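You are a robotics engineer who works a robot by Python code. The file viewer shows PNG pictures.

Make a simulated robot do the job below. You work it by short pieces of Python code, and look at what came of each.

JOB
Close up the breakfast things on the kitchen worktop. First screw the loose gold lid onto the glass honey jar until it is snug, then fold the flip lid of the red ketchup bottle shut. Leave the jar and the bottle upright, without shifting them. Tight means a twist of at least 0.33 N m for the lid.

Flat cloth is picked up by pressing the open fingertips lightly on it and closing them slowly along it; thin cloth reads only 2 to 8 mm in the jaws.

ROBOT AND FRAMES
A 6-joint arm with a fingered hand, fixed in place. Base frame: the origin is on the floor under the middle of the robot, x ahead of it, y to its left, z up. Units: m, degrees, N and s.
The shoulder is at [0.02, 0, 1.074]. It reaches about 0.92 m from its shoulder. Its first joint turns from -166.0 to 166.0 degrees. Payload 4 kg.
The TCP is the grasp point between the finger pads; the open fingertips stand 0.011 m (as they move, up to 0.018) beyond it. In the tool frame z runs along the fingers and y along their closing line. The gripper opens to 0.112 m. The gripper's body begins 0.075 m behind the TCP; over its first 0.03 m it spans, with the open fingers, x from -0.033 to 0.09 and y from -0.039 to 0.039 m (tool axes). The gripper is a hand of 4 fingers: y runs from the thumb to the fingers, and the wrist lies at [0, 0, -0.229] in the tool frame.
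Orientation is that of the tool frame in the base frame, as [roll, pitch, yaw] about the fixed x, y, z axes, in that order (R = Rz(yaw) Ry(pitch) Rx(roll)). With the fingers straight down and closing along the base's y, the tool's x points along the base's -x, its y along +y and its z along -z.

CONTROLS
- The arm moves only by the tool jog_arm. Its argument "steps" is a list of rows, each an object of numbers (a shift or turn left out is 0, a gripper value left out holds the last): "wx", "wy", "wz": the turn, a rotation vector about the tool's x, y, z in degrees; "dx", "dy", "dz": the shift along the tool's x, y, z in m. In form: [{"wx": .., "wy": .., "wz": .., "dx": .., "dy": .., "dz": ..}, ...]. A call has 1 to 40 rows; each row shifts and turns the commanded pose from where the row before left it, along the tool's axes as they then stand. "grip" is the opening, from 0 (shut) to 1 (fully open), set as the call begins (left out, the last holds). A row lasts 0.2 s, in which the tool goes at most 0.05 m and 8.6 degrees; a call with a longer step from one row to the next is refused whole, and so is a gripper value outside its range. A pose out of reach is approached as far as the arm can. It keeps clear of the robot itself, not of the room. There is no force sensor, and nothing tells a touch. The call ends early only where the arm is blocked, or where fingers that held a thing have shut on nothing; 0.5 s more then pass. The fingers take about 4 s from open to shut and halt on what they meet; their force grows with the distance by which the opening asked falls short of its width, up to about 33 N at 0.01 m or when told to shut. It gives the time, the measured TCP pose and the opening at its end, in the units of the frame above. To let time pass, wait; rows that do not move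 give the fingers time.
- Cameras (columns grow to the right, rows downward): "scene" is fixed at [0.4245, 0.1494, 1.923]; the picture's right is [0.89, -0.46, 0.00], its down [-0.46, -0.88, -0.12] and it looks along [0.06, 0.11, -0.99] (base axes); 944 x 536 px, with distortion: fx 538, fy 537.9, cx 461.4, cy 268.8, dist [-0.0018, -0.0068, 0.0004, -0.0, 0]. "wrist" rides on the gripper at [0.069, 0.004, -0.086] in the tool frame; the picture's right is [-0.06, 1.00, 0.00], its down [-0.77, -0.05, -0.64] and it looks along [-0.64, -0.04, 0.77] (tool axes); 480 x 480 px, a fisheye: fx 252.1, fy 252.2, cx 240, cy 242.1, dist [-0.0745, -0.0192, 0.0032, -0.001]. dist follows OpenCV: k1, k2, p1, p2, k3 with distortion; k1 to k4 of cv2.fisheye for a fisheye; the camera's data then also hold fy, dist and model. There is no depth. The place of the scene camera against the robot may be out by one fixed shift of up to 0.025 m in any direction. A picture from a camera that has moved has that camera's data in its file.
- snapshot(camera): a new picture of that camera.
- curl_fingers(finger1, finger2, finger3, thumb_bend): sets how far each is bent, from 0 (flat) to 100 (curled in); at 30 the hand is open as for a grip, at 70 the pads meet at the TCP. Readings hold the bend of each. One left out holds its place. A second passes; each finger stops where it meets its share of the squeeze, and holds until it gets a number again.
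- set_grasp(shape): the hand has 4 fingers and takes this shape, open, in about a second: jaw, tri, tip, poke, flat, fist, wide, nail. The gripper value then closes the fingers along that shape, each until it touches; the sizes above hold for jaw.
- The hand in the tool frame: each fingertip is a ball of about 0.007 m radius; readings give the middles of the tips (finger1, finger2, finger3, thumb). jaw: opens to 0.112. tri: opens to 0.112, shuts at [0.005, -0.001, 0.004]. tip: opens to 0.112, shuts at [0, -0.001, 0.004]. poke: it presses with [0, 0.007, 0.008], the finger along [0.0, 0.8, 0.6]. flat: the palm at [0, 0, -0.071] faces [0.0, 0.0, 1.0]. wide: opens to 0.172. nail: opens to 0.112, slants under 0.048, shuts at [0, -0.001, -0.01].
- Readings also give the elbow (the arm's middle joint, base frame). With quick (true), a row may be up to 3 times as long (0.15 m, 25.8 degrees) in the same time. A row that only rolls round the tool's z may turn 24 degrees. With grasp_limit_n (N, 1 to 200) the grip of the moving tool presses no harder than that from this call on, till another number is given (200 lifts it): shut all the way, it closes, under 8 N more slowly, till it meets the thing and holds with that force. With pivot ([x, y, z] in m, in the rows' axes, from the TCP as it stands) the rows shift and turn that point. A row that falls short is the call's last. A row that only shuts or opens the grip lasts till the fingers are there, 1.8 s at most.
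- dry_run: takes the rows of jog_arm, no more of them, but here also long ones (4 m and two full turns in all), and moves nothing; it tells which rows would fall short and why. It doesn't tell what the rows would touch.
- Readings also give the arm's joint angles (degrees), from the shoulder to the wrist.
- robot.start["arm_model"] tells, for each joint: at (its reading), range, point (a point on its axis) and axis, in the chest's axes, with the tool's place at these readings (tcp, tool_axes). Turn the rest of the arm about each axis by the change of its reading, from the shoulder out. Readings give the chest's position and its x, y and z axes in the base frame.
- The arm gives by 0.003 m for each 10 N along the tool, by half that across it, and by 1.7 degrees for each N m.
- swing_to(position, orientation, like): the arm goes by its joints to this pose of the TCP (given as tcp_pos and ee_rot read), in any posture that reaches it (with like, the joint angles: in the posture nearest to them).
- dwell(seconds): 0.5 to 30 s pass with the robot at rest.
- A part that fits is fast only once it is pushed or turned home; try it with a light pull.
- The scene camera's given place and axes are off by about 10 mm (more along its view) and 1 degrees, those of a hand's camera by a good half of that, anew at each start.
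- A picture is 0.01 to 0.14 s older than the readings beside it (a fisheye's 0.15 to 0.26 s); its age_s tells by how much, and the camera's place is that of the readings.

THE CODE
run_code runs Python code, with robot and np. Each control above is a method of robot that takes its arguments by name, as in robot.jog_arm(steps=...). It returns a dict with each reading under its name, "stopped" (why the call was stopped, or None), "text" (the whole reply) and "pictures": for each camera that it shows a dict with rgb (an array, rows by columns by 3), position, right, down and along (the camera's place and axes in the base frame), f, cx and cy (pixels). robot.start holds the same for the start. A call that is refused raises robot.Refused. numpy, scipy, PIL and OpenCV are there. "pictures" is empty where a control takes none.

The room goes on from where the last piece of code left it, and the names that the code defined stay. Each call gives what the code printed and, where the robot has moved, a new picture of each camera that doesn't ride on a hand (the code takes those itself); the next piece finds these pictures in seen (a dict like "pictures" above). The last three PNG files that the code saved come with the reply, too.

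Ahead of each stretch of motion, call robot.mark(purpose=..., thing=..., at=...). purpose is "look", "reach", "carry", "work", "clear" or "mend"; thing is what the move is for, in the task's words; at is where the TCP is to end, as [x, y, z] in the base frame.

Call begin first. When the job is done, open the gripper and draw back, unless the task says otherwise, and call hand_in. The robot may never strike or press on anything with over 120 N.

Request:
begin()

```text
The code runs in /workdir/runs/start0.
t: 0.0
tcp_pos: [0.3773, 0.1331, 1.2485]
ee_rot: [-180.0, 0.0, -180.0]
width: 0.1121
shape: jaw
bend: [30.0, 30.0, 30.0, 30.0]
fingertips: [[0.0193, 0.0616, 0.0053], [-0.0002, 0.0623, 0.0051], [-0.02, 0.0618, 0.0055], [-0.0009, -0.064, 0.0025]]
joint angles: [-20.4, 6.0, 0.0, 87.2, -0.1, 86.8, -69.5]
elbow: [0.093, 0.0283, 1.4571]
chest position: [0.0017, -0.0001, 1.0735]
chest axes: [[1.0, -0.0004, 0.0], [0.0004, 1.0, 0.0], [0.0, 0.0, 1.0]]
at 0 s; pictures: scene
```

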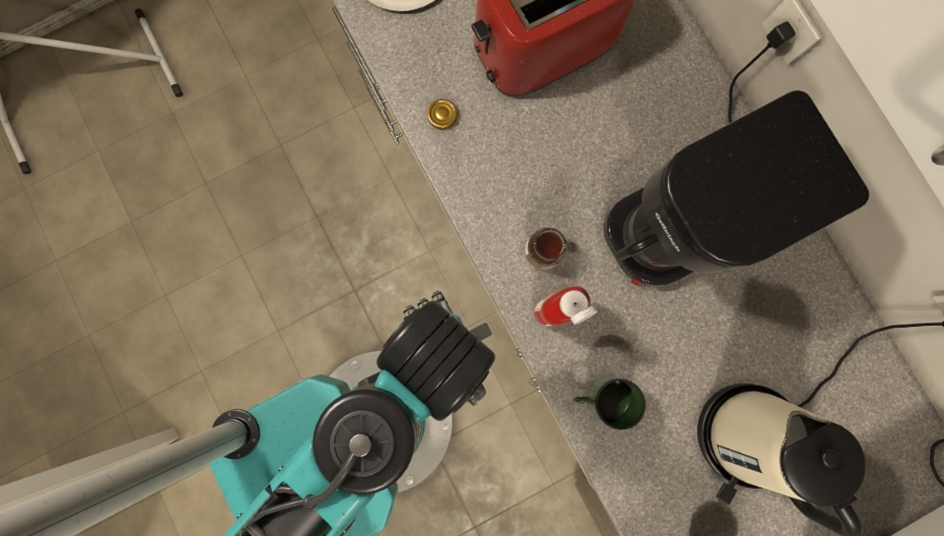

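```python
import numpy as np, cv2
from PIL import Image
s=robot.start
print(s.keys())
print(s['arm_model'])
for k,v in s['pictures'].items():
    print(k,{a:b for a,b in v.items() if a!='rgb'})
sc=robot.snapshot(camera='scene')['pictures']['scene']
w=robot.snapshot(camera='wrist')
print(w['text'])
w=w['pictures']['wrist']
print({a:b for a,b in w.items() if a!='rgb'})
Image.fromarray(w['rgb']).resize((960,960),Image.LANCZOS).save('w0.png')
im=Image.fromarray(sc['rgb'])
im.crop((490,200,650,360)).resize((960,960),Image.LANCZOS).save('c1.png')
im.crop((400,70,490,160)).resize((720,720),Image.LANCZOS).save('c2.png')
```

```text
dict_keys(['stopped', 'text', 't', 'tcp_pos', 'ee_rot', 'width', 'shape', 'bend', 'fingertips', 'joint angles', 'elbow', 'chest position', 'chest axes', 'pictures', 'arm_model'])
{'at': [-20.44, 6.01, 0.0, 87.21, -0.08, 86.8, -69.47], 'range': [[-164.0, 164.0], [-84.0, 118.0], [0.0, 0.0], [2.0, 147.0], [-84.0, 84.0], [-115.0, 115.0], [-172.0, 172.0]], 'point': [[0.02, 0.0, -0.1647], [0.02, 0.0, 0.0], [0.0314, 0.0043, 0.1159], [0.0928, 0.0271, 0.3824], [0.3042, 0.1059, 0.4071], [0.3769, 0.1331, 0.4027], [0.3768, 0.1331, 0.3327]], 'axis': [[0.0, 0.0, -1.0], [-0.3491, 0.9371, 0.0], [0.0, 0.0, 0.0], [-0.3491, 0.9371, 0.0], [-0.0526, -0.0196, -0.9984], [-0.3505, 0.9366, 0.0001], [-0.0003, 0.0, -1.0]], 'slides': [False, False, False, False, False, False, False], 'tcp': [0.3768, 0.1331, 0.174], 'tool_axes': [[-1.0, 0.0003, 0.0003], [0.0003, 1.0, 0.0], [-0.0003, 0.0, -1.0]]}
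scene {'position': array([0.4245, 0.1494, 1.923 ]), 'right': array([ 0.8858, -0.464 ,  0.    ]), 'down': array([-0.4606, -0.8794, -0.1201]), 'along': array([ 0.0557,  0.1064, -0.9928]), 'f': 538.0, 'cx': 461.4, 'cy': 268.8, 'fy': 537.9, 'dist': array([-0.0018, -0.0068,  0.0004, -0.    ,  0.    ]), 'model': 'radial', 'age_s': 0.112}
wrist {'position': array([0.3077, 0.1372, 1.3341]), 'right': array([ 6.37e-02,  9.98e-01, -2.00e-04]), 'down': array([ 0.7661, -0.0488,  0.6408]), 'along': array([ 0.6395, -0.0409, -0.7676]), 'f': 252.1, 'cx': 240.0, 'cy': 242.1, 'fy': 252.2, 'dist': array([-0.0745, -0.0192,  0.0032, -0.001 ]), 'model': 'fisheye', 'age_s': 0.189}
taken
{'position': array([0.3077, 0.1372, 1.3341]), 'right': array([ 6.37e-02,  9.98e-01, -2.00e-04]), 'down': array([ 0.7661, -0.0488,  0.6408]), 'along': array([ 0.6395, -0.0409, -0.7676]), 'f': 252.1, 'cx': 240.0, 'cy': 242.1, 'fy': 252.2, 'dist': array([-0.0745, -0.0192,  0.0032, -0.001 ]), 'model': 'fisheye', 'age_s': 0.189}
at 0 s; pictures: w0.png, c1.png, c2.png
```

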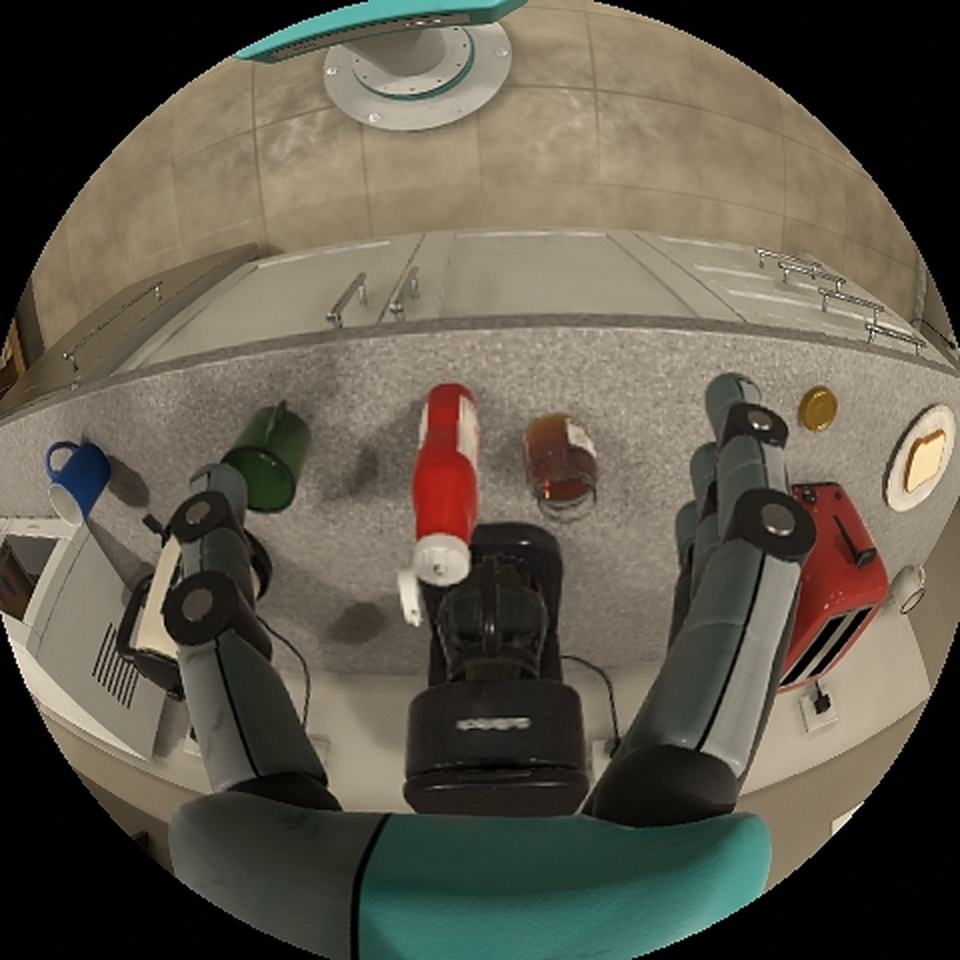

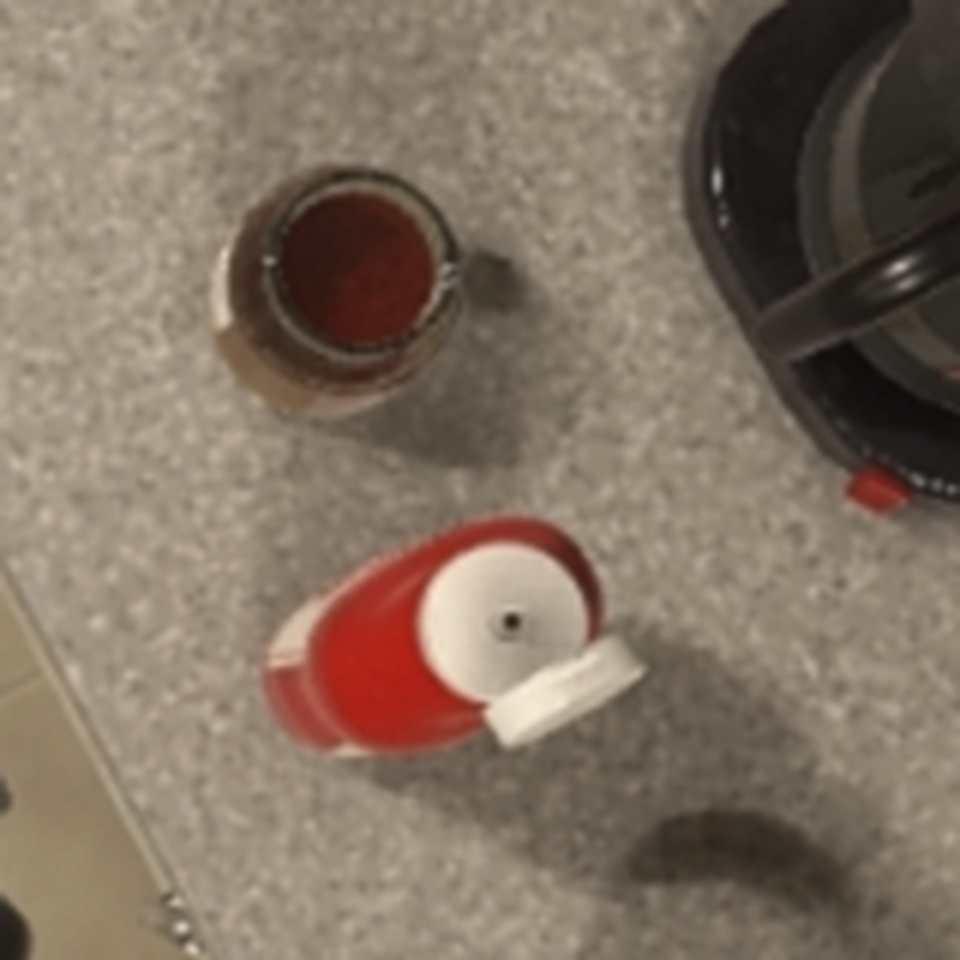

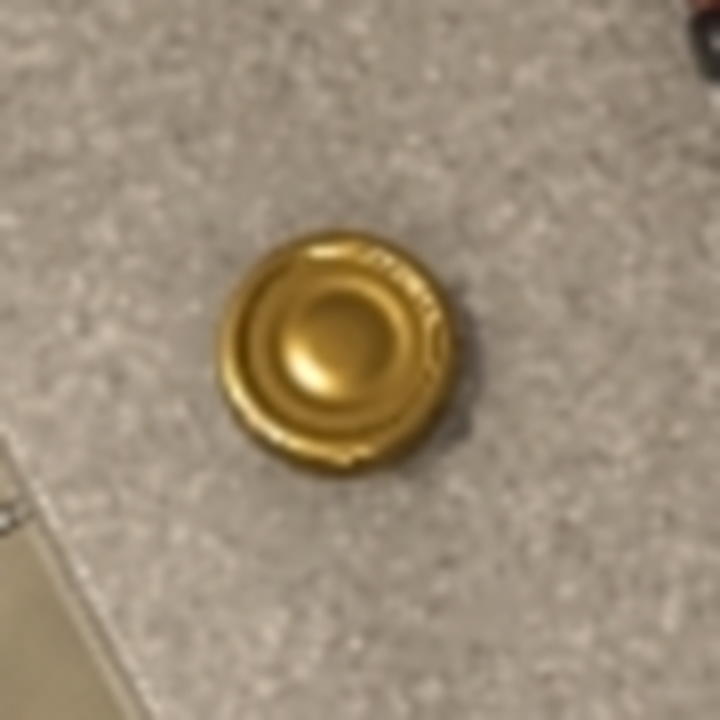

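```python
from scipy.spatial.transform import Rotation as Rot
def camR(c): return np.stack([c['right'],c['down'],c['along']],1)
def Kof(c): return np.array([[c['f'],0,c['cx']],[0,c['fy'],c['cy']],[0,0,1.]])
def ray(c,u,v):
    p=np.array([[[u,v]]],float)
    if c['model']=='fisheye': n=cv2.fisheye.undistortPoints(p,Kof(c),np.array(c['dist']))
    else: n=cv2.undistortPoints(p,Kof(c),np.array(c['dist']))
    d=camR(c)@np.array([n[0,0,0],n[0,0,1],1]); return np.array(c['position']),d/np.linalg.norm(d)
def proj(c,P):
    P=np.atleast_2d(P).astype(float); q=(P-c['position'])@camR(c)
    if c['model']=='fisheye':
        r=np.hypot(q[:,0],q[:,1]); th=np.arctan2(r,q[:,2]); k=c['dist']
        td=th*(1+k[0]*th**2+k[1]*th**4+k[2]*th**6+k[3]*th**8)
        return np.stack([c['cx']+c['f']*td*q[:,0]/r,c['cy']+c['fy']*td*q[:,1]/r],1)
    return cv2.projectPoints(q,np.zeros(3),np.zeros(3),Kof(c),np.array(c['dist']))[0][:,0]
def onz(c,u,v,z):
    o,d=ray(c,u,v); return o+d*(z-o[2])/d[2]
def tri(rs):
    A=np.zeros((3,3));b=np.zeros(3)
    for o,d in rs:
        M=np.eye(3)-np.outer(d,d);A+=M;b+=M@o
    P=np.linalg.solve(A,b)
    return P,[float(np.linalg.norm(np.cross(P-o,d))) for o,d in rs]
def crop(c,box,sc_,name):
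    im=Image.fromarray(c['rgb']).crop(box); im=im.resize((im.width*sc_,im.height*sc_),Image.BICUBIC); im.save(name); return im
np.set_printoptions(precision=4,suppress=True)
sc0=sc;w0=w
def cs(x,y): return (490+x/6-0.5,200+y/6-0.5)
print('lid',tri([ray(sc,400+340/8-.5,70+350/8-.5),ray(w,818/2-.5,409/2-.5)]))
print('nozzle',tri([ray(sc,*cs(511,621)),ray(w,440/2-.5,569/2-.5)]))
print('jarmouth',tri([ray(sc,*cs(362,263)),ray(w,566/2-.5,497/2-.5)]))
crop(w,(180,180,320,320),7,'a.png')
crop(w,(380,170,450,240),12,'b.png')
```

```text
lid (array([0.5976, 0.5679, 0.8628]), [0.0009295442723821478, 0.0009295442723822081])
nozzle (array([0.6018, 0.0983, 1.0814]), [0.011557313086633382, 0.01155731308663339])
jarmouth (array([0.6449, 0.211 , 0.9534]), [0.00897715257220197, 0.008977152572201916])
at 0 s; pictures: a.png, b.png
```

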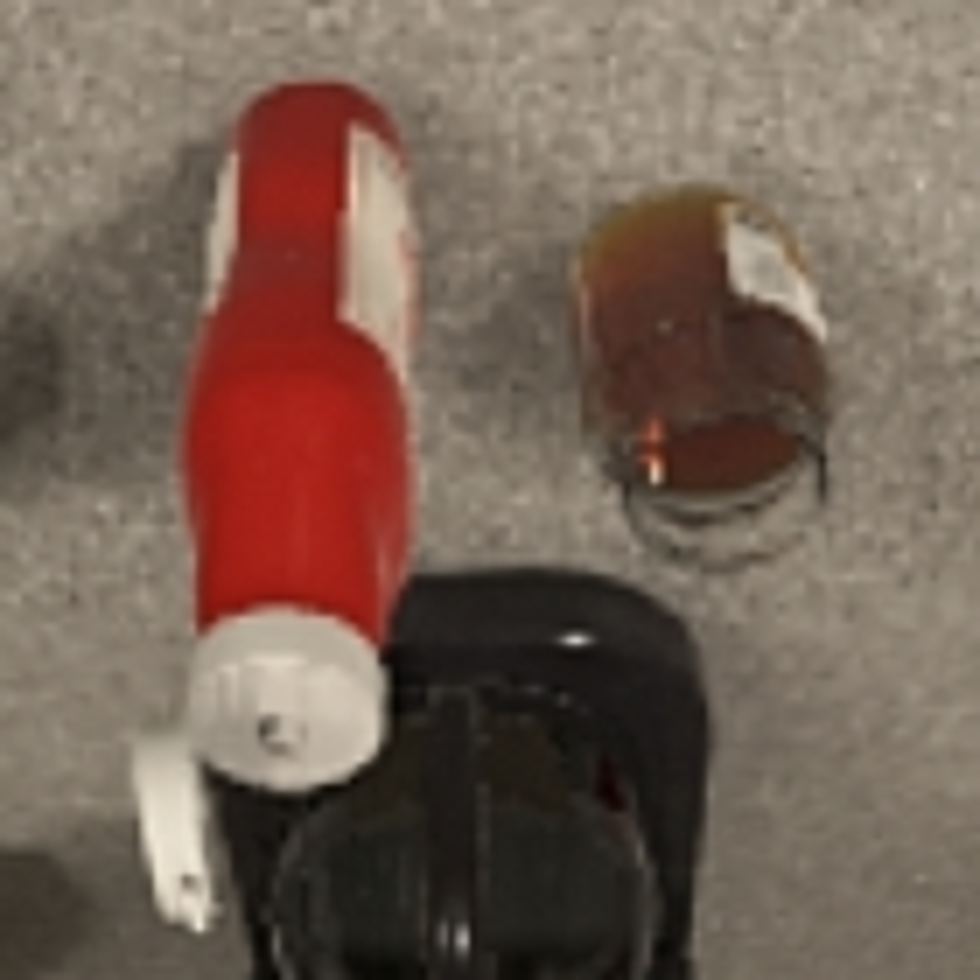

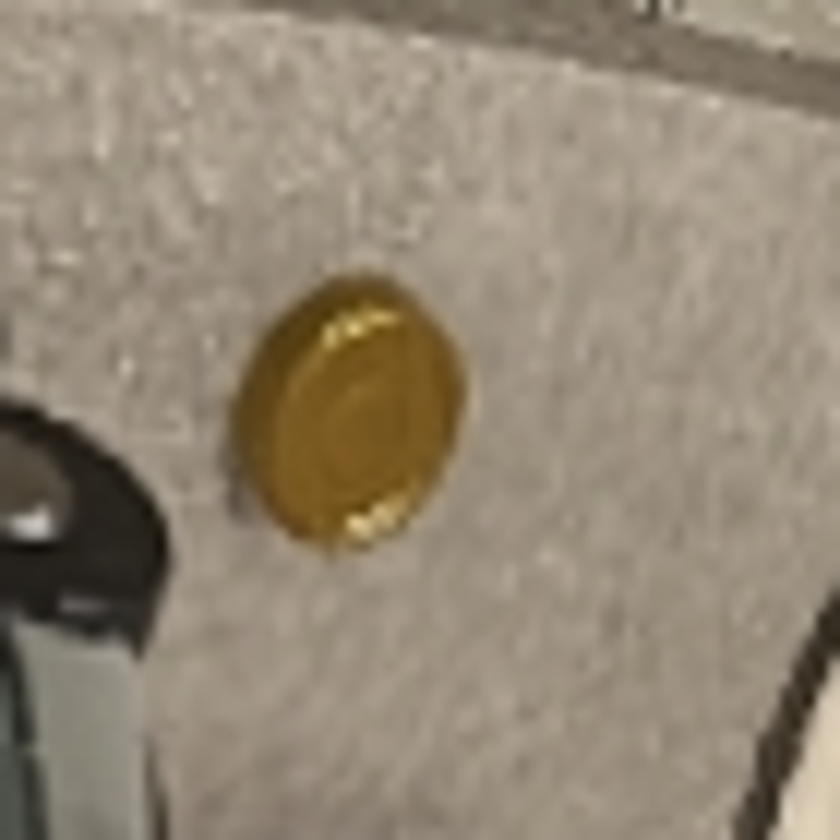

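```python
from scipy.spatial.transform import Slerp
def Rof(r): return Rot.from_euler('xyz',r['ee_rot'],degrees=True).as_matrix()
def Rdown(az):  # tool x (camera side) points to azimuth az, z down
    a=np.radians(az); x=np.array([np.cos(a),np.sin(a),0]); z=np.array([0,0,-1.]); return np.stack([x,np.cross(z,x),z],1)
cmdP=np.array(s['tcp_pos']); cmdR=Rof(s)
def rows_of(poses,P=None,R=None):
    P=cmdP.copy() if P is None else P; R=cmdR.copy() if R is None else R; rows=[]
    for p,r in poses:
        d=R.T@(p-P); wv=Rot.from_matrix(R.T@r).as_rotvec(degrees=True)
        rows.append(dict(dx=float(d[0]),dy=float(d[1]),dz=float(d[2]),wx=float(round(wv[0],6)),wy=float(round(wv[1],6)),wz=float(round(wv[2],6)))); P,R=p,r
    return rows
def line(P0,R0,P1,R1,n=None,v=0.04,wmax=7,ease=True):
    P1=np.array(P1,float)
    ang=np.degrees(Rot.from_matrix(R0.T@R1).magnitude())
    if n is None: n=max(1,int(np.ceil(max(np.linalg.norm(P1-P0)/v,ang/wmax))))+(1 if ease else 0)
    wgt=np.ones(n)
    if ease and n>=2: wgt[0]=wgt[-1]=0.5
    ts=np.clip(np.cumsum(wgt)/wgt.sum(),0,1)
    sl=Slerp([0,1],Rot.from_matrix([R0,R1]))
    return [(P0+(P1-P0)*t,sl(t).as_matrix()) for t in ts]
log=[]
def show(r):
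    print({k:r.get(k) for k in ['stopped','t','tcp_pos','ee_rot','width','bend','fingertips','joint angles']})
def run(poses,**kw):
    global cmdP,cmdR,last
    r=robot.jog_arm(steps=rows_of(poses),**kw)
    cmdP,cmdR=poses[-1][0].copy(),poses[-1][1].copy(); last=r; log.append((cmdP.copy(),cmdR.copy(),r))
    show(r); print('  meas-cmd',np.array(r['tcp_pos'])-cmdP,'rot err',Rot.from_matrix(Rof(r)@cmdR.T).as_rotvec(degrees=True))
    return r
def go(P,R,n=None,v=0.04,wmax=7,**kw): return run(line(cmdP,cmdR,P,R,n=n,v=v,wmax=wmax),**kw)
W=[(w0,s)]; S=[(sc0,s)]
def snapw(name='w.png'):
    c=robot.snapshot(camera='wrist')['pictures']['wrist']; W.append((c,last)); Image.fromarray(c['rgb']).resize((960,960),Image.LANCZOS).save(name); return c
for nm,(u,v,z) in dict(lever=(478,32,1.02),knob=(489,76,.93),toast_corner=(510,94,.89),handle=(616,256,1.0),cm_top=(660,200,1.2),cm_top2=(680,155,1.2),cm_base=(605,230,.9),cm_front=(641,200,1.1),mug=(620,403,.98)).items(): print(nm,onz(sc0,u,v,z))
print(robot.dry_run(steps=rows_of(line(cmdP,cmdR,[0.585,0.555,1.02],Rdown(195))))['text'])
```

```text
lever [0.6993 0.6102 1.02  ]
knob [0.703  0.5656 0.93  ]
toast_corner [0.7338 0.529  0.89  ]
handle [0.7241 0.1438 1.    ]
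cm_top [0.7513 0.1846 1.2   ]
cm_top2 [0.8083 0.2271 1.2   ]
cm_base [0.7628 0.1972 0.9   ]
cm_front [0.7701 0.2033 1.1   ]
mug [ 0.6107 -0.0809  0.98  ]
would fall short: row 10, 11, 12, 13, 14, 15 (row 10: the arm is stretched; short by 0.004 m and 0.0 degrees; no clear posture reaches the last pose from here)
fingertips at the last pose, as now bent (base frame): [[0.55, 0.61, 1.015], [0.568, 0.615, 1.015], [0.587, 0.62, 1.015], [0.601, 0.493, 1.017]]
at 0 s; pictures: scene
```

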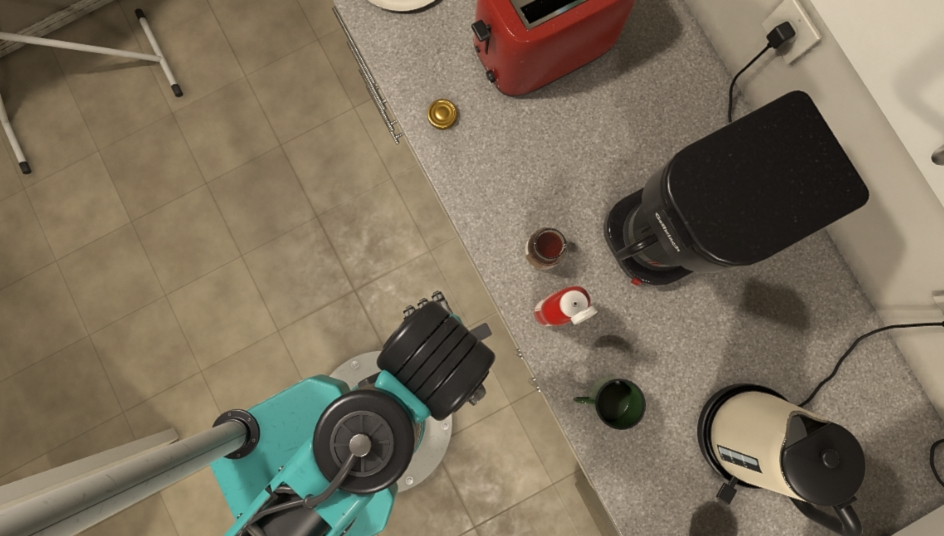

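```python
def Rtilt(az,t): return Rdown(az)@Rot.from_euler('y',-t,degrees=True).as_matrix()
for t in [26,30,33,36,40]:
    ps=line(cmdP,cmdR,[0.55,0.515,1.0],Rtilt(224,t)); ps+=line(*ps[-1],[0.588,0.552,0.91],Rtilt(224,t))
    print(t,robot.dry_run(steps=rows_of(ps))['text'])
for z in [0.98,1.02,1.05,1.08]:
    ps=line(cmdP,cmdR,[0.5,0.21,1.05],Rdown(180)); ps+=line(*ps[-1],[0.64,0.21,z],Rdown(180))
    print(z,robot.dry_run(steps=rows_of(ps))['text'])
```

```text
26 every row is in reach
fingertips at the last pose, as now bent (base frame): [[0.534, 0.586, 0.897], [0.546, 0.598, 0.905], [0.558, 0.61, 0.914], [0.633, 0.507, 0.907]]
30 every row is in reach
fingertips at the last pose, as now bent (base frame): [[0.534, 0.587, 0.896], [0.546, 0.598, 0.905], [0.558, 0.61, 0.915], [0.633, 0.507, 0.907]]
33 every row is in reach
fingertips at the last pose, as now bent (base frame): [[0.535, 0.587, 0.895], [0.546, 0.598, 0.905], [0.558, 0.609, 0.915], [0.633, 0.507, 0.907]]
36 every row is in reach
fingertips at the last pose, as now bent (base frame): [[0.536, 0.588, 0.894], [0.547, 0.598, 0.905], [0.558, 0.609, 0.917], [0.633, 0.507, 0.907]]
40 every row is in reach
fingertips at the last pose, as now bent (base frame): [[0.536, 0.589, 0.894], [0.547, 0.599, 0.906], [0.557, 0.609, 0.918], [0.633, 0.507, 0.907]]
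0.98 every row is in reach
fingertips at the last pose, as now bent (base frame): [[0.62, 0.272, 0.974], [0.639, 0.272, 0.974], [0.658, 0.272, 0.974], [0.639, 0.146, 0.976]]
1.02 every row is in reach
fingertips at the last pose, as now bent (base frame): [[0.62, 0.272, 1.014], [0.639, 0.272, 1.014], [0.658, 0.272, 1.014], [0.639, 0.146, 1.016]]
1.05 every row is in reach
fingertips at the last pose, as now bent (base frame): [[0.62, 0.272, 1.044], [0.639, 0.272, 1.044], [0.658, 0.272, 1.044], [0.639, 0.146, 1.046]]
1.08 every row is in reach
fingertips at the last pose, as now bent (base frame): [[0.62, 0.272, 1.074], [0.639, 0.272, 1.074], [0.658, 0.272, 1.074], [0.639, 0.146, 1.076]]
at 0 s; pictures: scene
```

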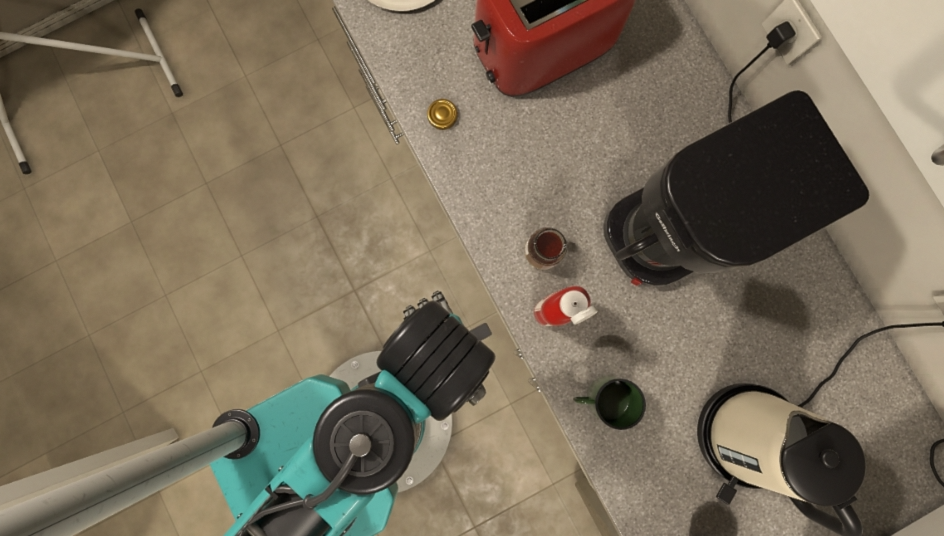

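```python
robot.mark(purpose='reach',thing='gold lid',at=[0.59,0.555,0.915])
r=robot.set_grasp(shape='tip'); show(r); last=r
go([0.48,0.35,1.11],Rtilt(200,16))
w1=snapw('w1.png')
```

```text
{'stopped': None, 't': 0.9, 'tcp_pos': [0.3773, 0.1333, 1.2485], 'ee_rot': [-180.0, 0.0, -180.0], 'width': 0.1121, 'bend': [3.0, 30.0, 3.0, 26.0], 'fingertips': [[0.0191, 0.0854, -0.0092], [-0.0002, 0.0623, 0.0051], [-0.0187, 0.0849, -0.0093], [-0.0009, -0.064, 0.0025]], 'joint angles': [-20.4, 6.0, 0.0, 87.2, -0.1, 86.8, -69.5]}
{'stopped': None, 't': 3.0, 'tcp_pos': [0.4795, 0.352, 1.1081], 'ee_rot': [-179.9, 16.0, -160.0], 'width': 0.1121, 'bend': [3.0, 30.0, 3.0, 30.0], 'fingertips': [[0.0191, 0.0854, -0.0092], [-0.0002, 0.0623, 0.0051], [-0.0187, 0.0849, -0.0093], [-0.0009, -0.064, 0.0025]], 'joint angles': [-40.8, 29.4, 0.0, 80.5, 9.8, 54.7, -78.0]}
  meas-cmd [-0.0005  0.002  -0.0019] rot err [-0.0903 -0.0329 -0.0276]
at 3 s; pictures: scene, w1.png
```

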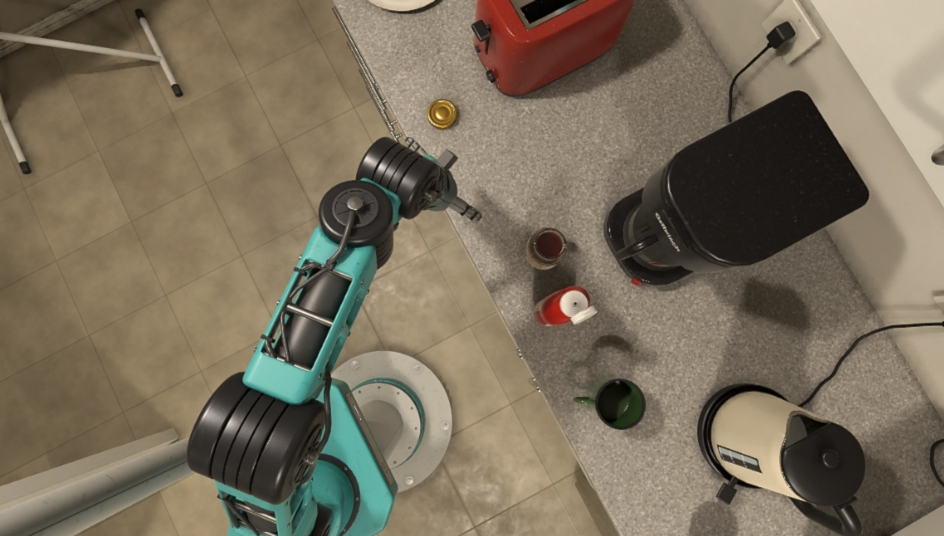

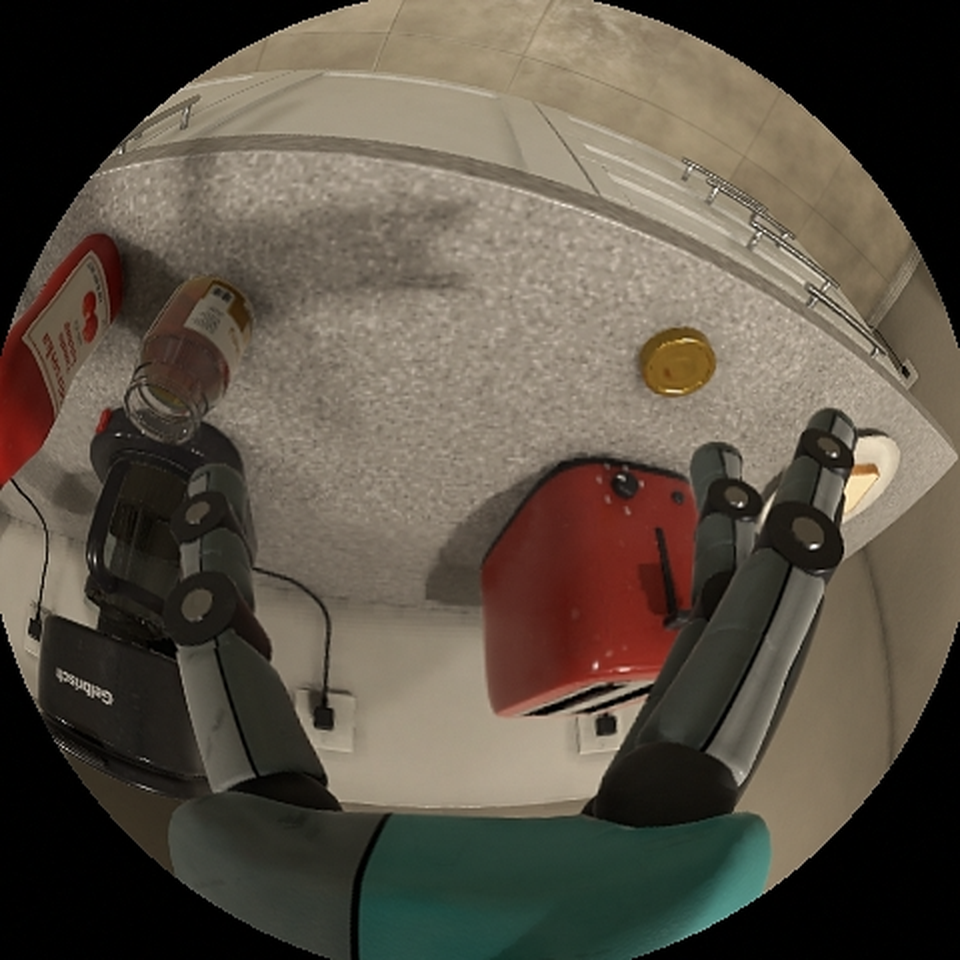

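```python
r=robot.snapshot(camera='wrist'); print({k:v for k,v in r.items() if k!='pictures'})
w1b=r['pictures']['wrist']
print(w1['position'],w1b['position'])
R0=Rof(s); Rtc=R0.T@camR(w0); ptc=R0.T@(w0['position']-np.array(s['tcp_pos'])); print(Rtc,ptc)
def toolpose(c):
    R=camR(c)@Rtc.T; R=Rot.from_matrix(R).as_matrix(); return c['position']-R@ptc,R
print(toolpose(w1)[0],toolpose(w1b)[0])
S.append((seen['scene'],last))
print('lid',tri([ray(w0,380+362/12-.5,170+422/12-.5),ray(w1,681/2-.5,367/2-.5)]))
print('jar',tri([ray(w0,180+727/7-.5,180+495/7-.5),ray(w1,161/2-.5,414/2-.5)]))
crop(w1b,(40,125,150,235),9,'a.png')
crop(w1b,(310,150,370,210),15,'b.png')
crop(seen['scene'],(380,90,500,240),7,'c.png')
```

```text
{'stopped': None, 'text': 'taken', 'taken': ''}
[0.3932 0.3242 1.171 ] [0.3932 0.3242 1.171 ]
[[-0.0637 -0.7661 -0.6395]
 [ 0.998  -0.0488 -0.0409]
 [ 0.0002 -0.6408  0.7676]] [ 0.0696  0.0041 -0.0856]
[0.4797 0.3513 1.108 ] [0.4797 0.3513 1.108 ]
lid (array([0.5843, 0.551 , 0.8901]), [0.0021849027820670616, 0.002184902782067071])
jar (array([0.6127, 0.1966, 0.9983]), [0.000985525070717906, 0.0009855250707178848])
at 3 s; pictures: a.png, b.png, c.png
```

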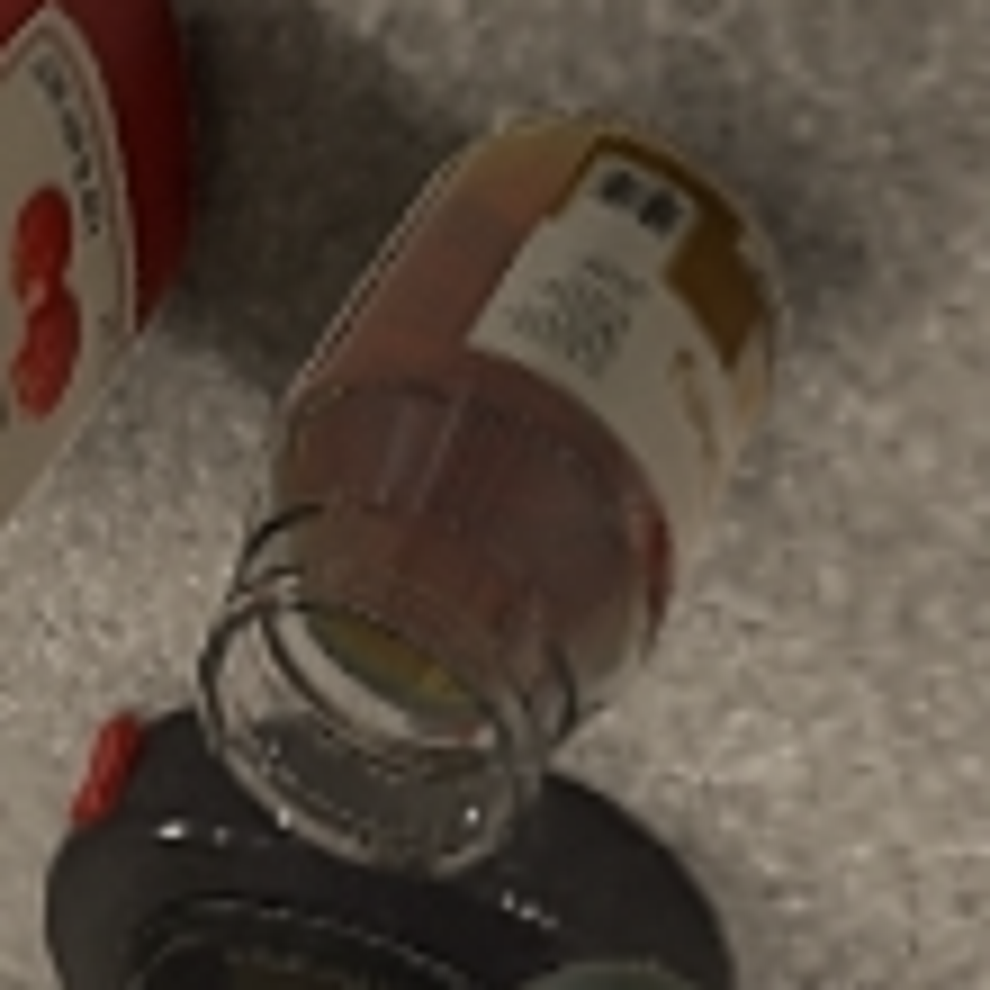

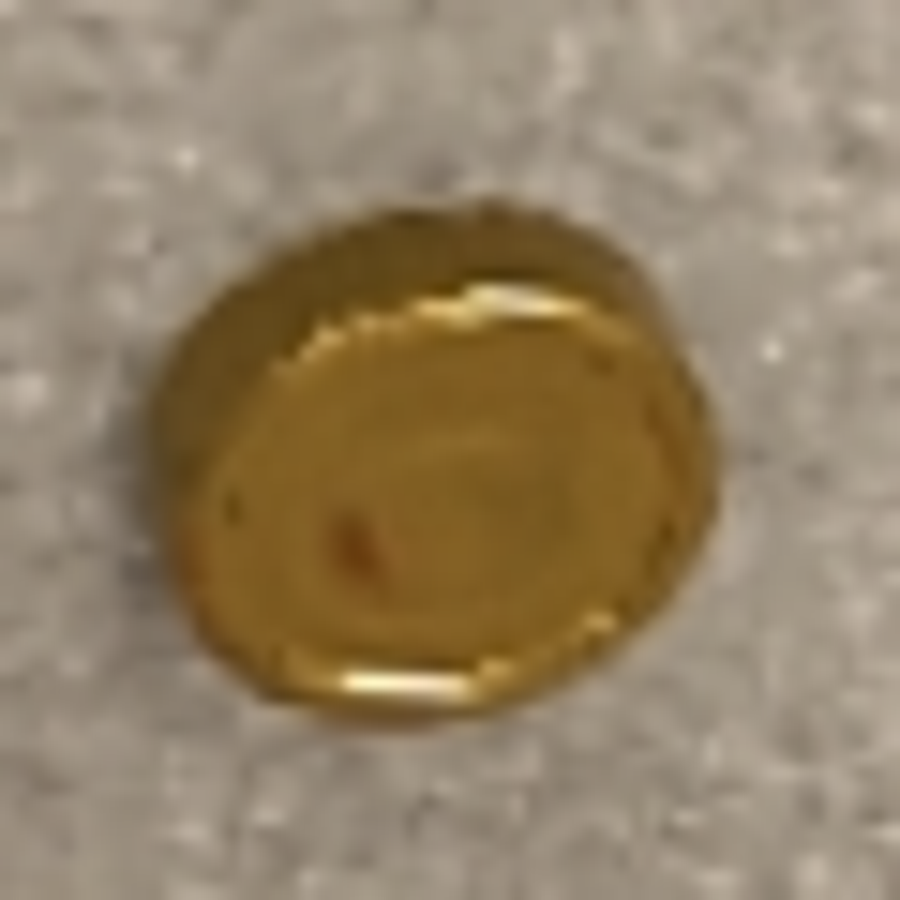

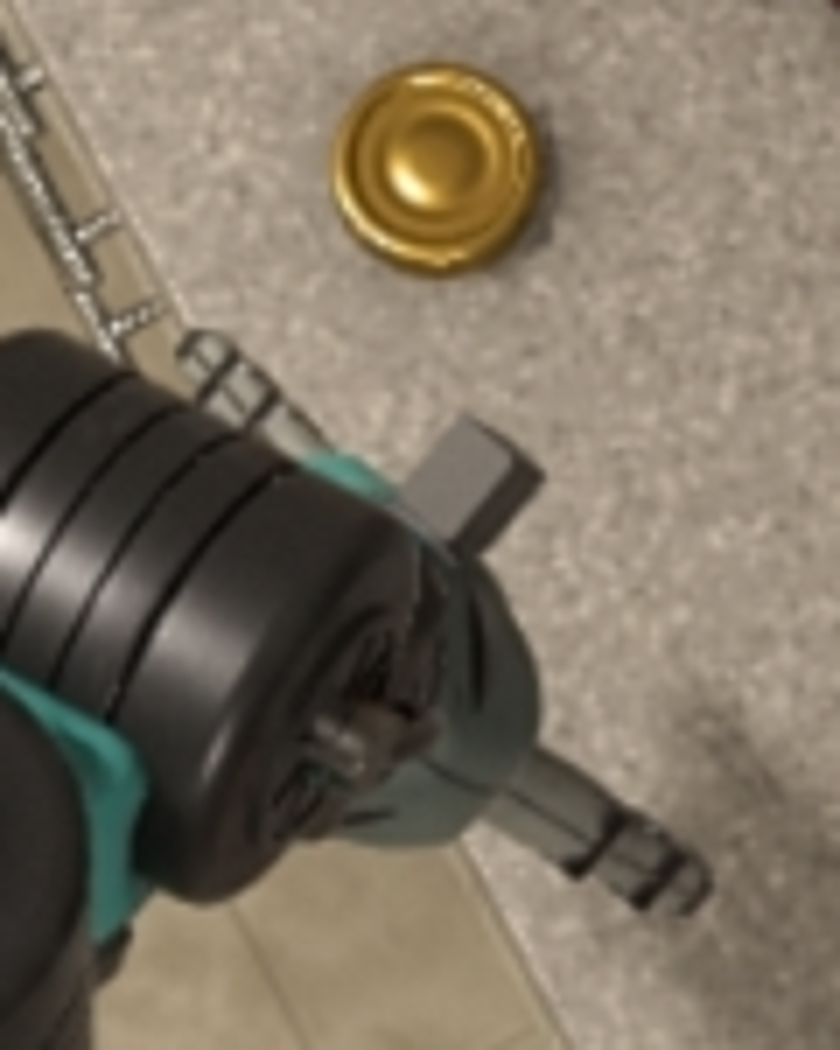

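```python
robot.mark(purpose='reach',thing='gold lid',at=[0.58,0.547,0.893])
go([0.553,0.521,0.962],Rtilt(222,30),grip=0.76)
w2=snapw('w2.png'); print(toolpose(w2)[0])
```

```text
{'stopped': None, 't': 4.9, 'tcp_pos': [0.5533, 0.5206, 0.9604], 'ee_rot': [-180.0, 29.8, -138.2], 'width': 0.0842, 'bend': [7.0, 40.0, 7.0, 40.0], 'fingertips': [[0.0189, 0.0813, -0.0058], [-0.0002, 0.049, 0.0043], [-0.0186, 0.0811, -0.0056], [0.0001, -0.0497, 0.0024]], 'joint angles': [-45.0, 56.4, 0.0, 59.8, 2.0, 33.9, -88.3]}
  meas-cmd [ 0.0003 -0.0004 -0.0016] rot err [-0.1336  0.1489 -0.2   ]
[0.5533 0.5213 0.961 ]
at 5 s; pictures: scene, w2.png
```

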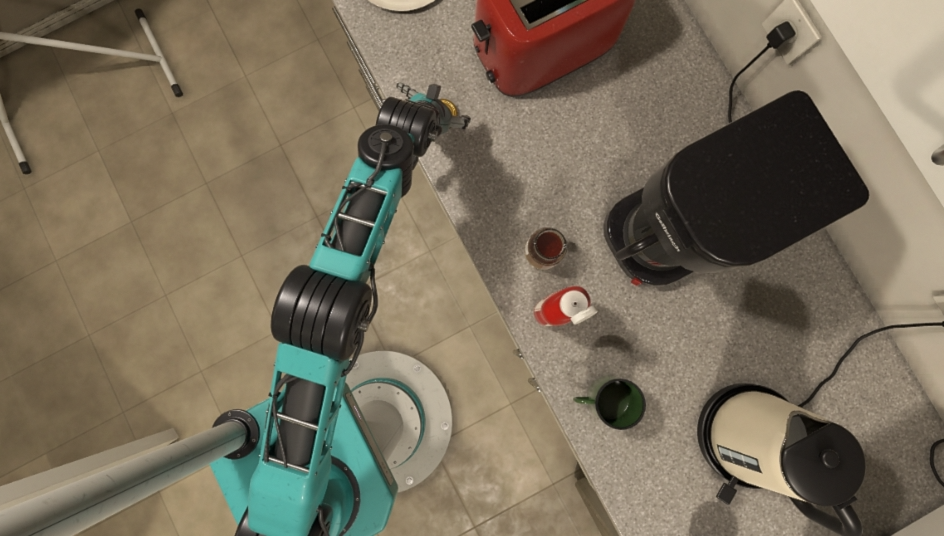

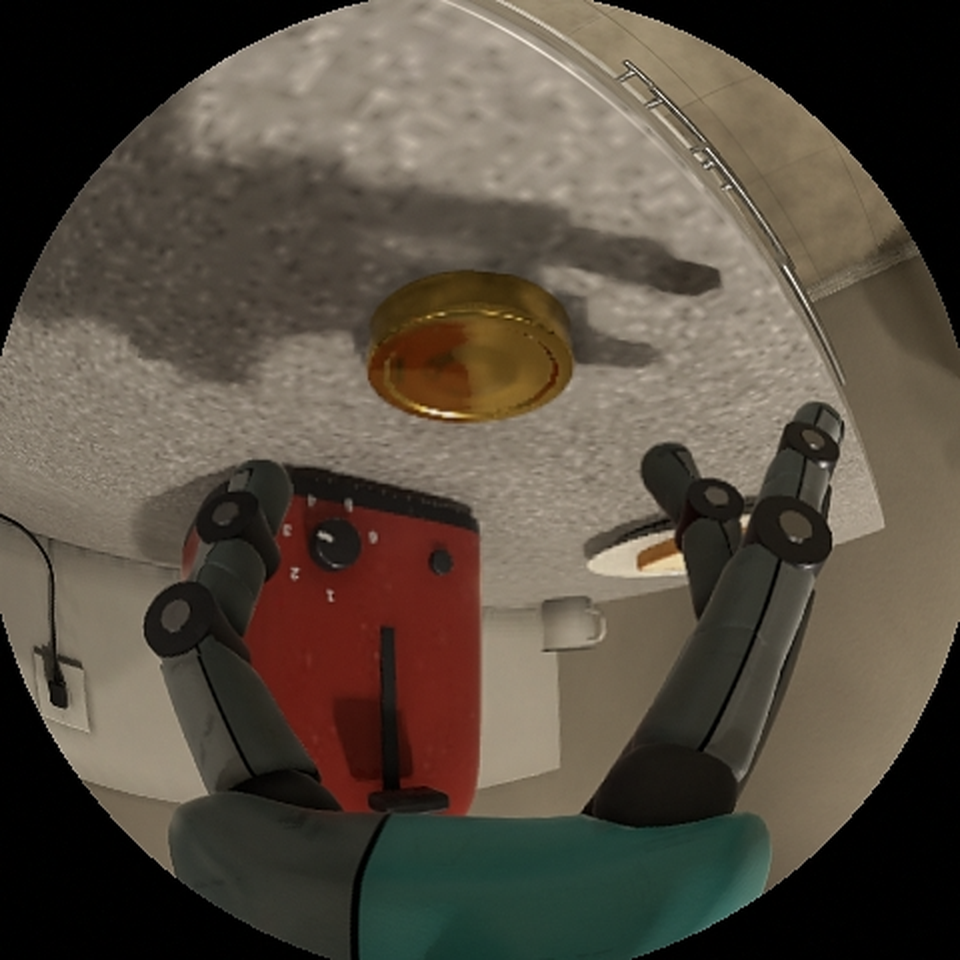

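```python
from scipy.optimize import least_squares
S.append((seen['scene'],last))
def avg(cam,n=6):
    cs_=[robot.snapshot(camera=cam)['pictures'][cam] for _ in range(n)]
    c=dict(cs_[-1]); c['rgb']=np.mean([x['rgb'].astype(float) for x in cs_],0).round().astype(np.uint8); return c
def corrW(c,x):
    d=dict(c); R=Rot.from_matrix(camR(c)).as_matrix(); d['position']=c['position']+R@x[:3]; R=R@Rot.from_rotvec(x[3:6]).as_matrix()
    d['right'],d['down'],d['along']=R.T; return d
def rect(c,z,x0=0.5,x1=1.0,y0=-0.1,y1=0.75,res=0.001):
    xs=np.arange(x0,x1,res); ys=np.arange(y0,y1,res); X,Y=np.meshgrid(xs,ys,indexing='ij')
    uv=proj(c,np.stack([X.ravel(),Y.ravel(),np.full(X.size,z)],1)).reshape(*X.shape,2).astype(np.float32)
    return cv2.remap(c['rgb'],uv[...,0],uv[...,1],cv2.INTER_CUBIC),uv
def overlay(c,box,k,curves,name,pts=()):
    im=np.array(Image.fromarray(c['rgb']).crop(box).resize(((box[2]-box[0])*k,(box[3]-box[1])*k),Image.BICUBIC))
    for cu in curves:
        uv=(proj(c,cu)+.5-np.array(box[:2]))*k
        for p in uv: cv2.circle(im,(int(round(p[0])),int(round(p[1]))),1,(0,255,0),-1)
    for p in pts:
        p=(np.array(p)+.5-np.array(box[:2]))*k; cv2.circle(im,(int(round(p[0])),int(round(p[1]))),2,(255,0,255),-1)
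    if name: Image.fromarray(im).save(name)
    return im
def circ(P,r,n=72,R=np.eye(3)):
    a=np.linspace(0,2*np.pi,n,endpoint=False); return np.array(P)+r*np.stack([np.cos(a),np.sin(a),0*a],1)@R.T
def ball(c,P,r):
    d=P-c['position']; d/=np.linalg.norm(d); a=np.cross(d,[0.3,0.2,1]); a/=np.linalg.norm(a); return circ(P,r,36,np.stack([a,np.cross(d,a),d],1))
P,R=toolpose(w2)
tips=[P+R@np.array(t) for t in last['fingertips']]
overlay(w2,(90,190,440,290),4,[ball(w2,t,0.007) for t in tips],'a.png')
ims=[rect(c,0.875)[0][:330] for c in (w0,w1,w2,sc0)]
Image.fromarray(np.vstack(ims)).save('b.png')
```

```text
at 5 s; pictures: a.png, b.png
```

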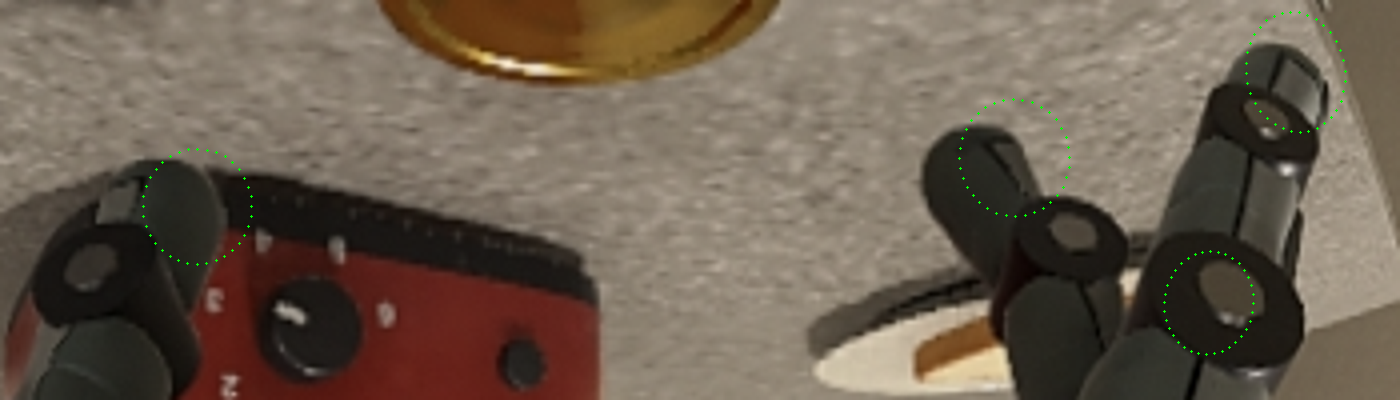

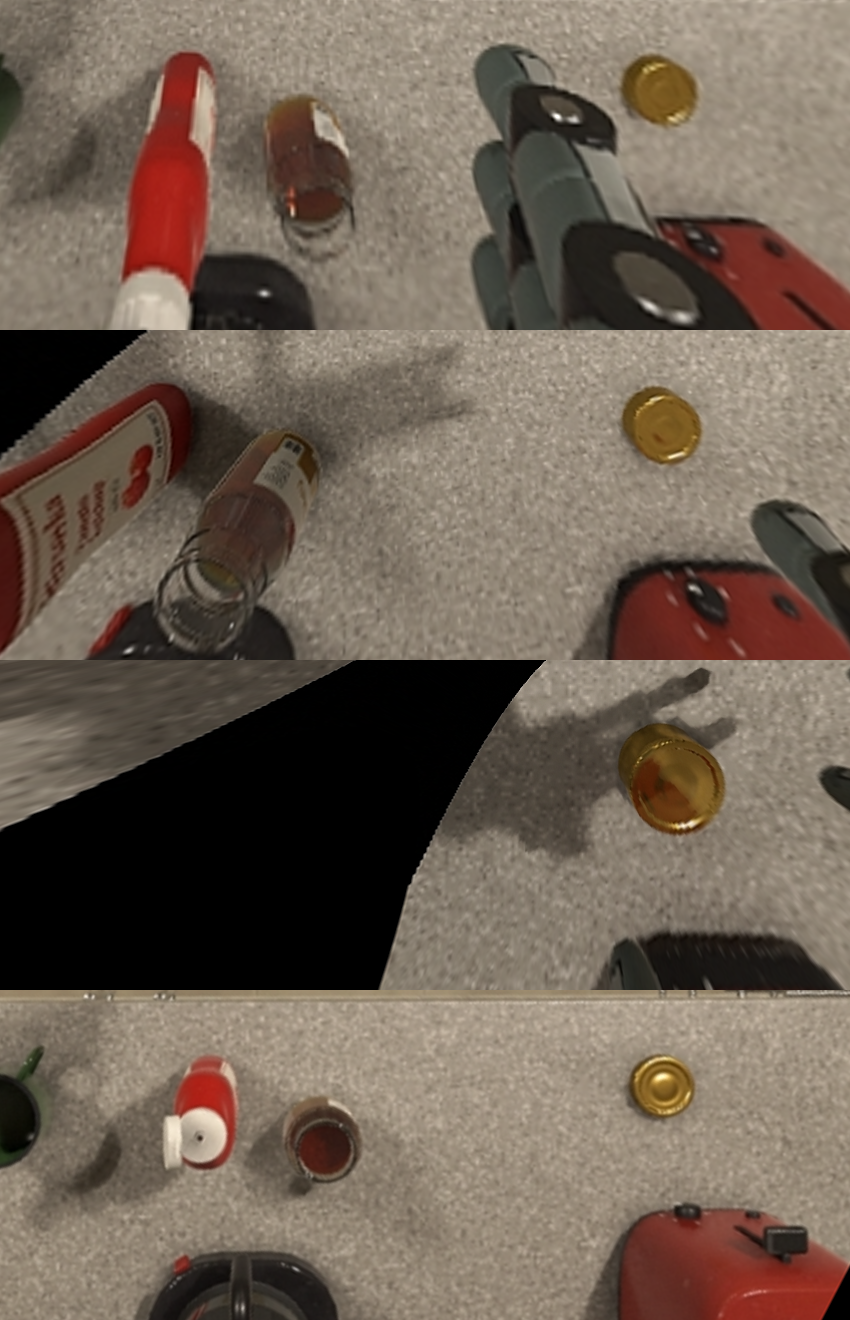

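```python
def bp(im,s1=1.2,s2=5):
    g=np.log(cv2.cvtColor(im,cv2.COLOR_RGB2GRAY).astype(np.float32)+8); return cv2.GaussianBlur(g,(0,0),s1)-cv2.GaussianBlur(g,(0,0),s2)
def okmask(im,uv,c):
    f=cv2.GaussianBlur(im.astype(np.float32),(0,0),2); g=f.mean(2)
    m=(g>55)&(f[...,0]/(f[...,2]+1)<1.38)&(f[...,0]/(f[...,2]+1)>1.08)&(f[...,0]>f[...,1]*1.02)
    if c['model']=='fisheye': m&=np.hypot(uv[...,0]-240,uv[...,1]-242)<235
    return m
X0,Y0=0.515,-0.25
def prep(c,z):
    im,uv=rect(c,z,X0,1.0,Y0,0.75); m=okmask(im,uv,c)
    xs=X0+np.arange(im.shape[0])*.001; ys=Y0+np.arange(im.shape[1])*.001
    m&=((xs[:,None]-c['position'][0])*c['along'][0]+(ys[None]-c['position'][1])*c['along'][1]+(z-c['position'][2])*c['along'][2])>0
    return bp(im),m
def match(ca,cb,z,h=20,sr=18,thr=0.42,step=20,pa=None,pb=None):
    A,ma=pa or prep(ca,z);B,mb=pb or prep(cb,z);out=[]
    for i in range(h+sr,A.shape[0]-h-sr,step):
        for j in range(h+sr,A.shape[1]-h-sr,step):
            if ma[i-h:i+h+1,j-h:j+h+1].mean()<0.995 or mb[i-h:i+h+1,j-h:j+h+1].mean()<0.995: continue
            m=cv2.matchTemplate(B[i-h-sr:i+h+sr+1,j-h-sr:j+h+sr+1],A[i-h:i+h+1,j-h:j+h+1],cv2.TM_CCOEFF_NORMED)
            a,b=np.unravel_index(m.argmax(),m.shape)
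            if m[a,b]<thr or a in(0,2*sr) or b in (0,2*sr): continue
            da=0.5*(m[a-1,b]-m[a+1,b])/(m[a-1,b]-2*m[a,b]+m[a+1,b]); db=0.5*(m[a,b-1]-m[a,b+1])/(m[a,b-1]-2*m[a,b]+m[a,b+1])
            Pa=np.array([X0+i*.001,Y0+j*.001,z]); Pb=Pa+np.array([a+da-sr,b+db-sr,0])*.001
            out.append((proj(ca,Pa)[0],proj(cb,Pb)[0],m[a,b],Pa,Pb-Pa))
    return out
V=[sc0,w0,w1,w2]; M={}
for a,b in [(0,1),(0,2),(0,3),(1,2),(2,3)]:
    M[a,b]=match(V[a],V[b],0.875); print(a,b,len(M[a,b]))
    for o in M[a,b][::max(1,len(M[a,b])//8)]: print('   ',round(float(o[2]),2),o[3],o[4])
```

```text
0 1 97
    0.89 [0.553 0.228 0.875] [-0.0148 -0.0174  0.    ]
    0.64 [0.553 0.688 0.875] [-0.0086 -0.002   0.    ]
    0.65 [0.573 0.688 0.875] [-0.0088 -0.0025  0.    ]
    0.85 [0.613 0.288 0.875] [-0.0123 -0.0164  0.    ]
    0.88 [0.633 0.348 0.875] [-0.0112 -0.0147  0.    ]
    0.6 [0.653 0.588 0.875] [-0.0068 -0.0077  0.    ]
    0.7 [0.673 0.588 0.875] [-0.0081 -0.0084  0.    ]
    0.62 [0.693 0.628 0.875] [-0.0059 -0.0079  0.    ]
    0.42 [0.953 0.288 0.875] [-0.0131 -0.003   0.    ]
0 2 100
    0.82 [0.553 0.408 0.875] [-0.0114 -0.0166  0.    ]
    0.82 [0.573 0.428 0.875] [-0.0091 -0.0157  0.    ]
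    0.77 [0.593 0.468 0.875] [-0.0072 -0.0125  0.    ]
    0.83 [0.613 0.648 0.875] [-0.0023  0.0031  0.    ]
    0.78 [0.633 0.688 0.875] [0.0002 0.0057 0.    ]
    0.81 [0.673 0.468 0.875] [-0.0008 -0.0146  0.    ]
    0.77 [0.693 0.508 0.875] [ 0.0019 -0.0113  0.    ]
    0.8 [0.733 0.468 0.875] [ 0.0043 -0.0155  0.    ]
    0.47 [0.913 0.468 0.875] [ 0.0055 -0.017   0.    ]
0 3 8
    0.46 [0.653 0.688 0.875] [ 0.0131 -0.0121  0.    ]
    0.44 [0.673 0.708 0.875] [-0.0041 -0.0071  0.    ]
    0.44 [0.753 0.488 0.875] [0.0111 0.0129 0.    ]
    0.58 [0.773 0.488 0.875] [0.0077 0.0128 0.    ]
    0.44 [0.793 0.468 0.875] [0.0026 0.0066 0.    ]
    0.58 [0.793 0.488 0.875] [0.0142 0.008  0.    ]
    0.53 [0.853 0.468 0.875] [0.0019 0.0034 0.    ]
    0.6 [0.873 0.468 0.875] [-0.0016  0.0041  0.    ]
1 2 129
    0.83 [0.553 0.188 0.875] [ 0.0013 -0.0167  0.    ]
    0.55 [0.553 0.708 0.875] [0.0025 0.0119 0.    ]
    0.79 [0.593 0.288 0.875] [ 0.0035 -0.0119  0.    ]
    0.75 [0.613 0.668 0.875] [0.0066 0.009  0.    ]
    0.66 [0.653 0.348 0.875] [ 0.0077 -0.0087  0.    ]
    0.75 [0.693 0.588 0.875] [0.0141 0.0037 0.    ]
    0.76 [0.753 0.328 0.875] [ 0.0123 -0.0093  0.    ]
    0.69 [0.813 0.268 0.875] [ 0.0153 -0.0128  0.    ]
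    0.62 [ 0.953 -0.152  0.875] [ 0.0014 -0.0099  0.    ]
2 3 9
    0.43 [0.573 0.488 0.875] [ 0.0086 -0.0112  0.    ]
    0.43 [0.613 0.428 0.875] [-0.0124  0.0036  0.    ]
    0.43 [0.793 0.468 0.875] [0.0067 0.0157 0.    ]
    0.68 [0.813 0.468 0.875] [0.0068 0.0168 0.    ]
    0.43 [0.833 0.448 0.875] [0.0111 0.0149 0.    ]
    0.57 [0.833 0.468 0.875] [0.0063 0.0169 0.    ]
    0.43 [0.933 0.408 0.875] [-0.0092 -0.0111  0.    ]
    0.52 [0.953 0.368 0.875] [ 0.0131 -0.0147  0.    ]
    0.46 [0.953 0.388 0.875] [0.011  0.0051 0.    ]
at 5 s; pictures: none, as the robot has not moved
```

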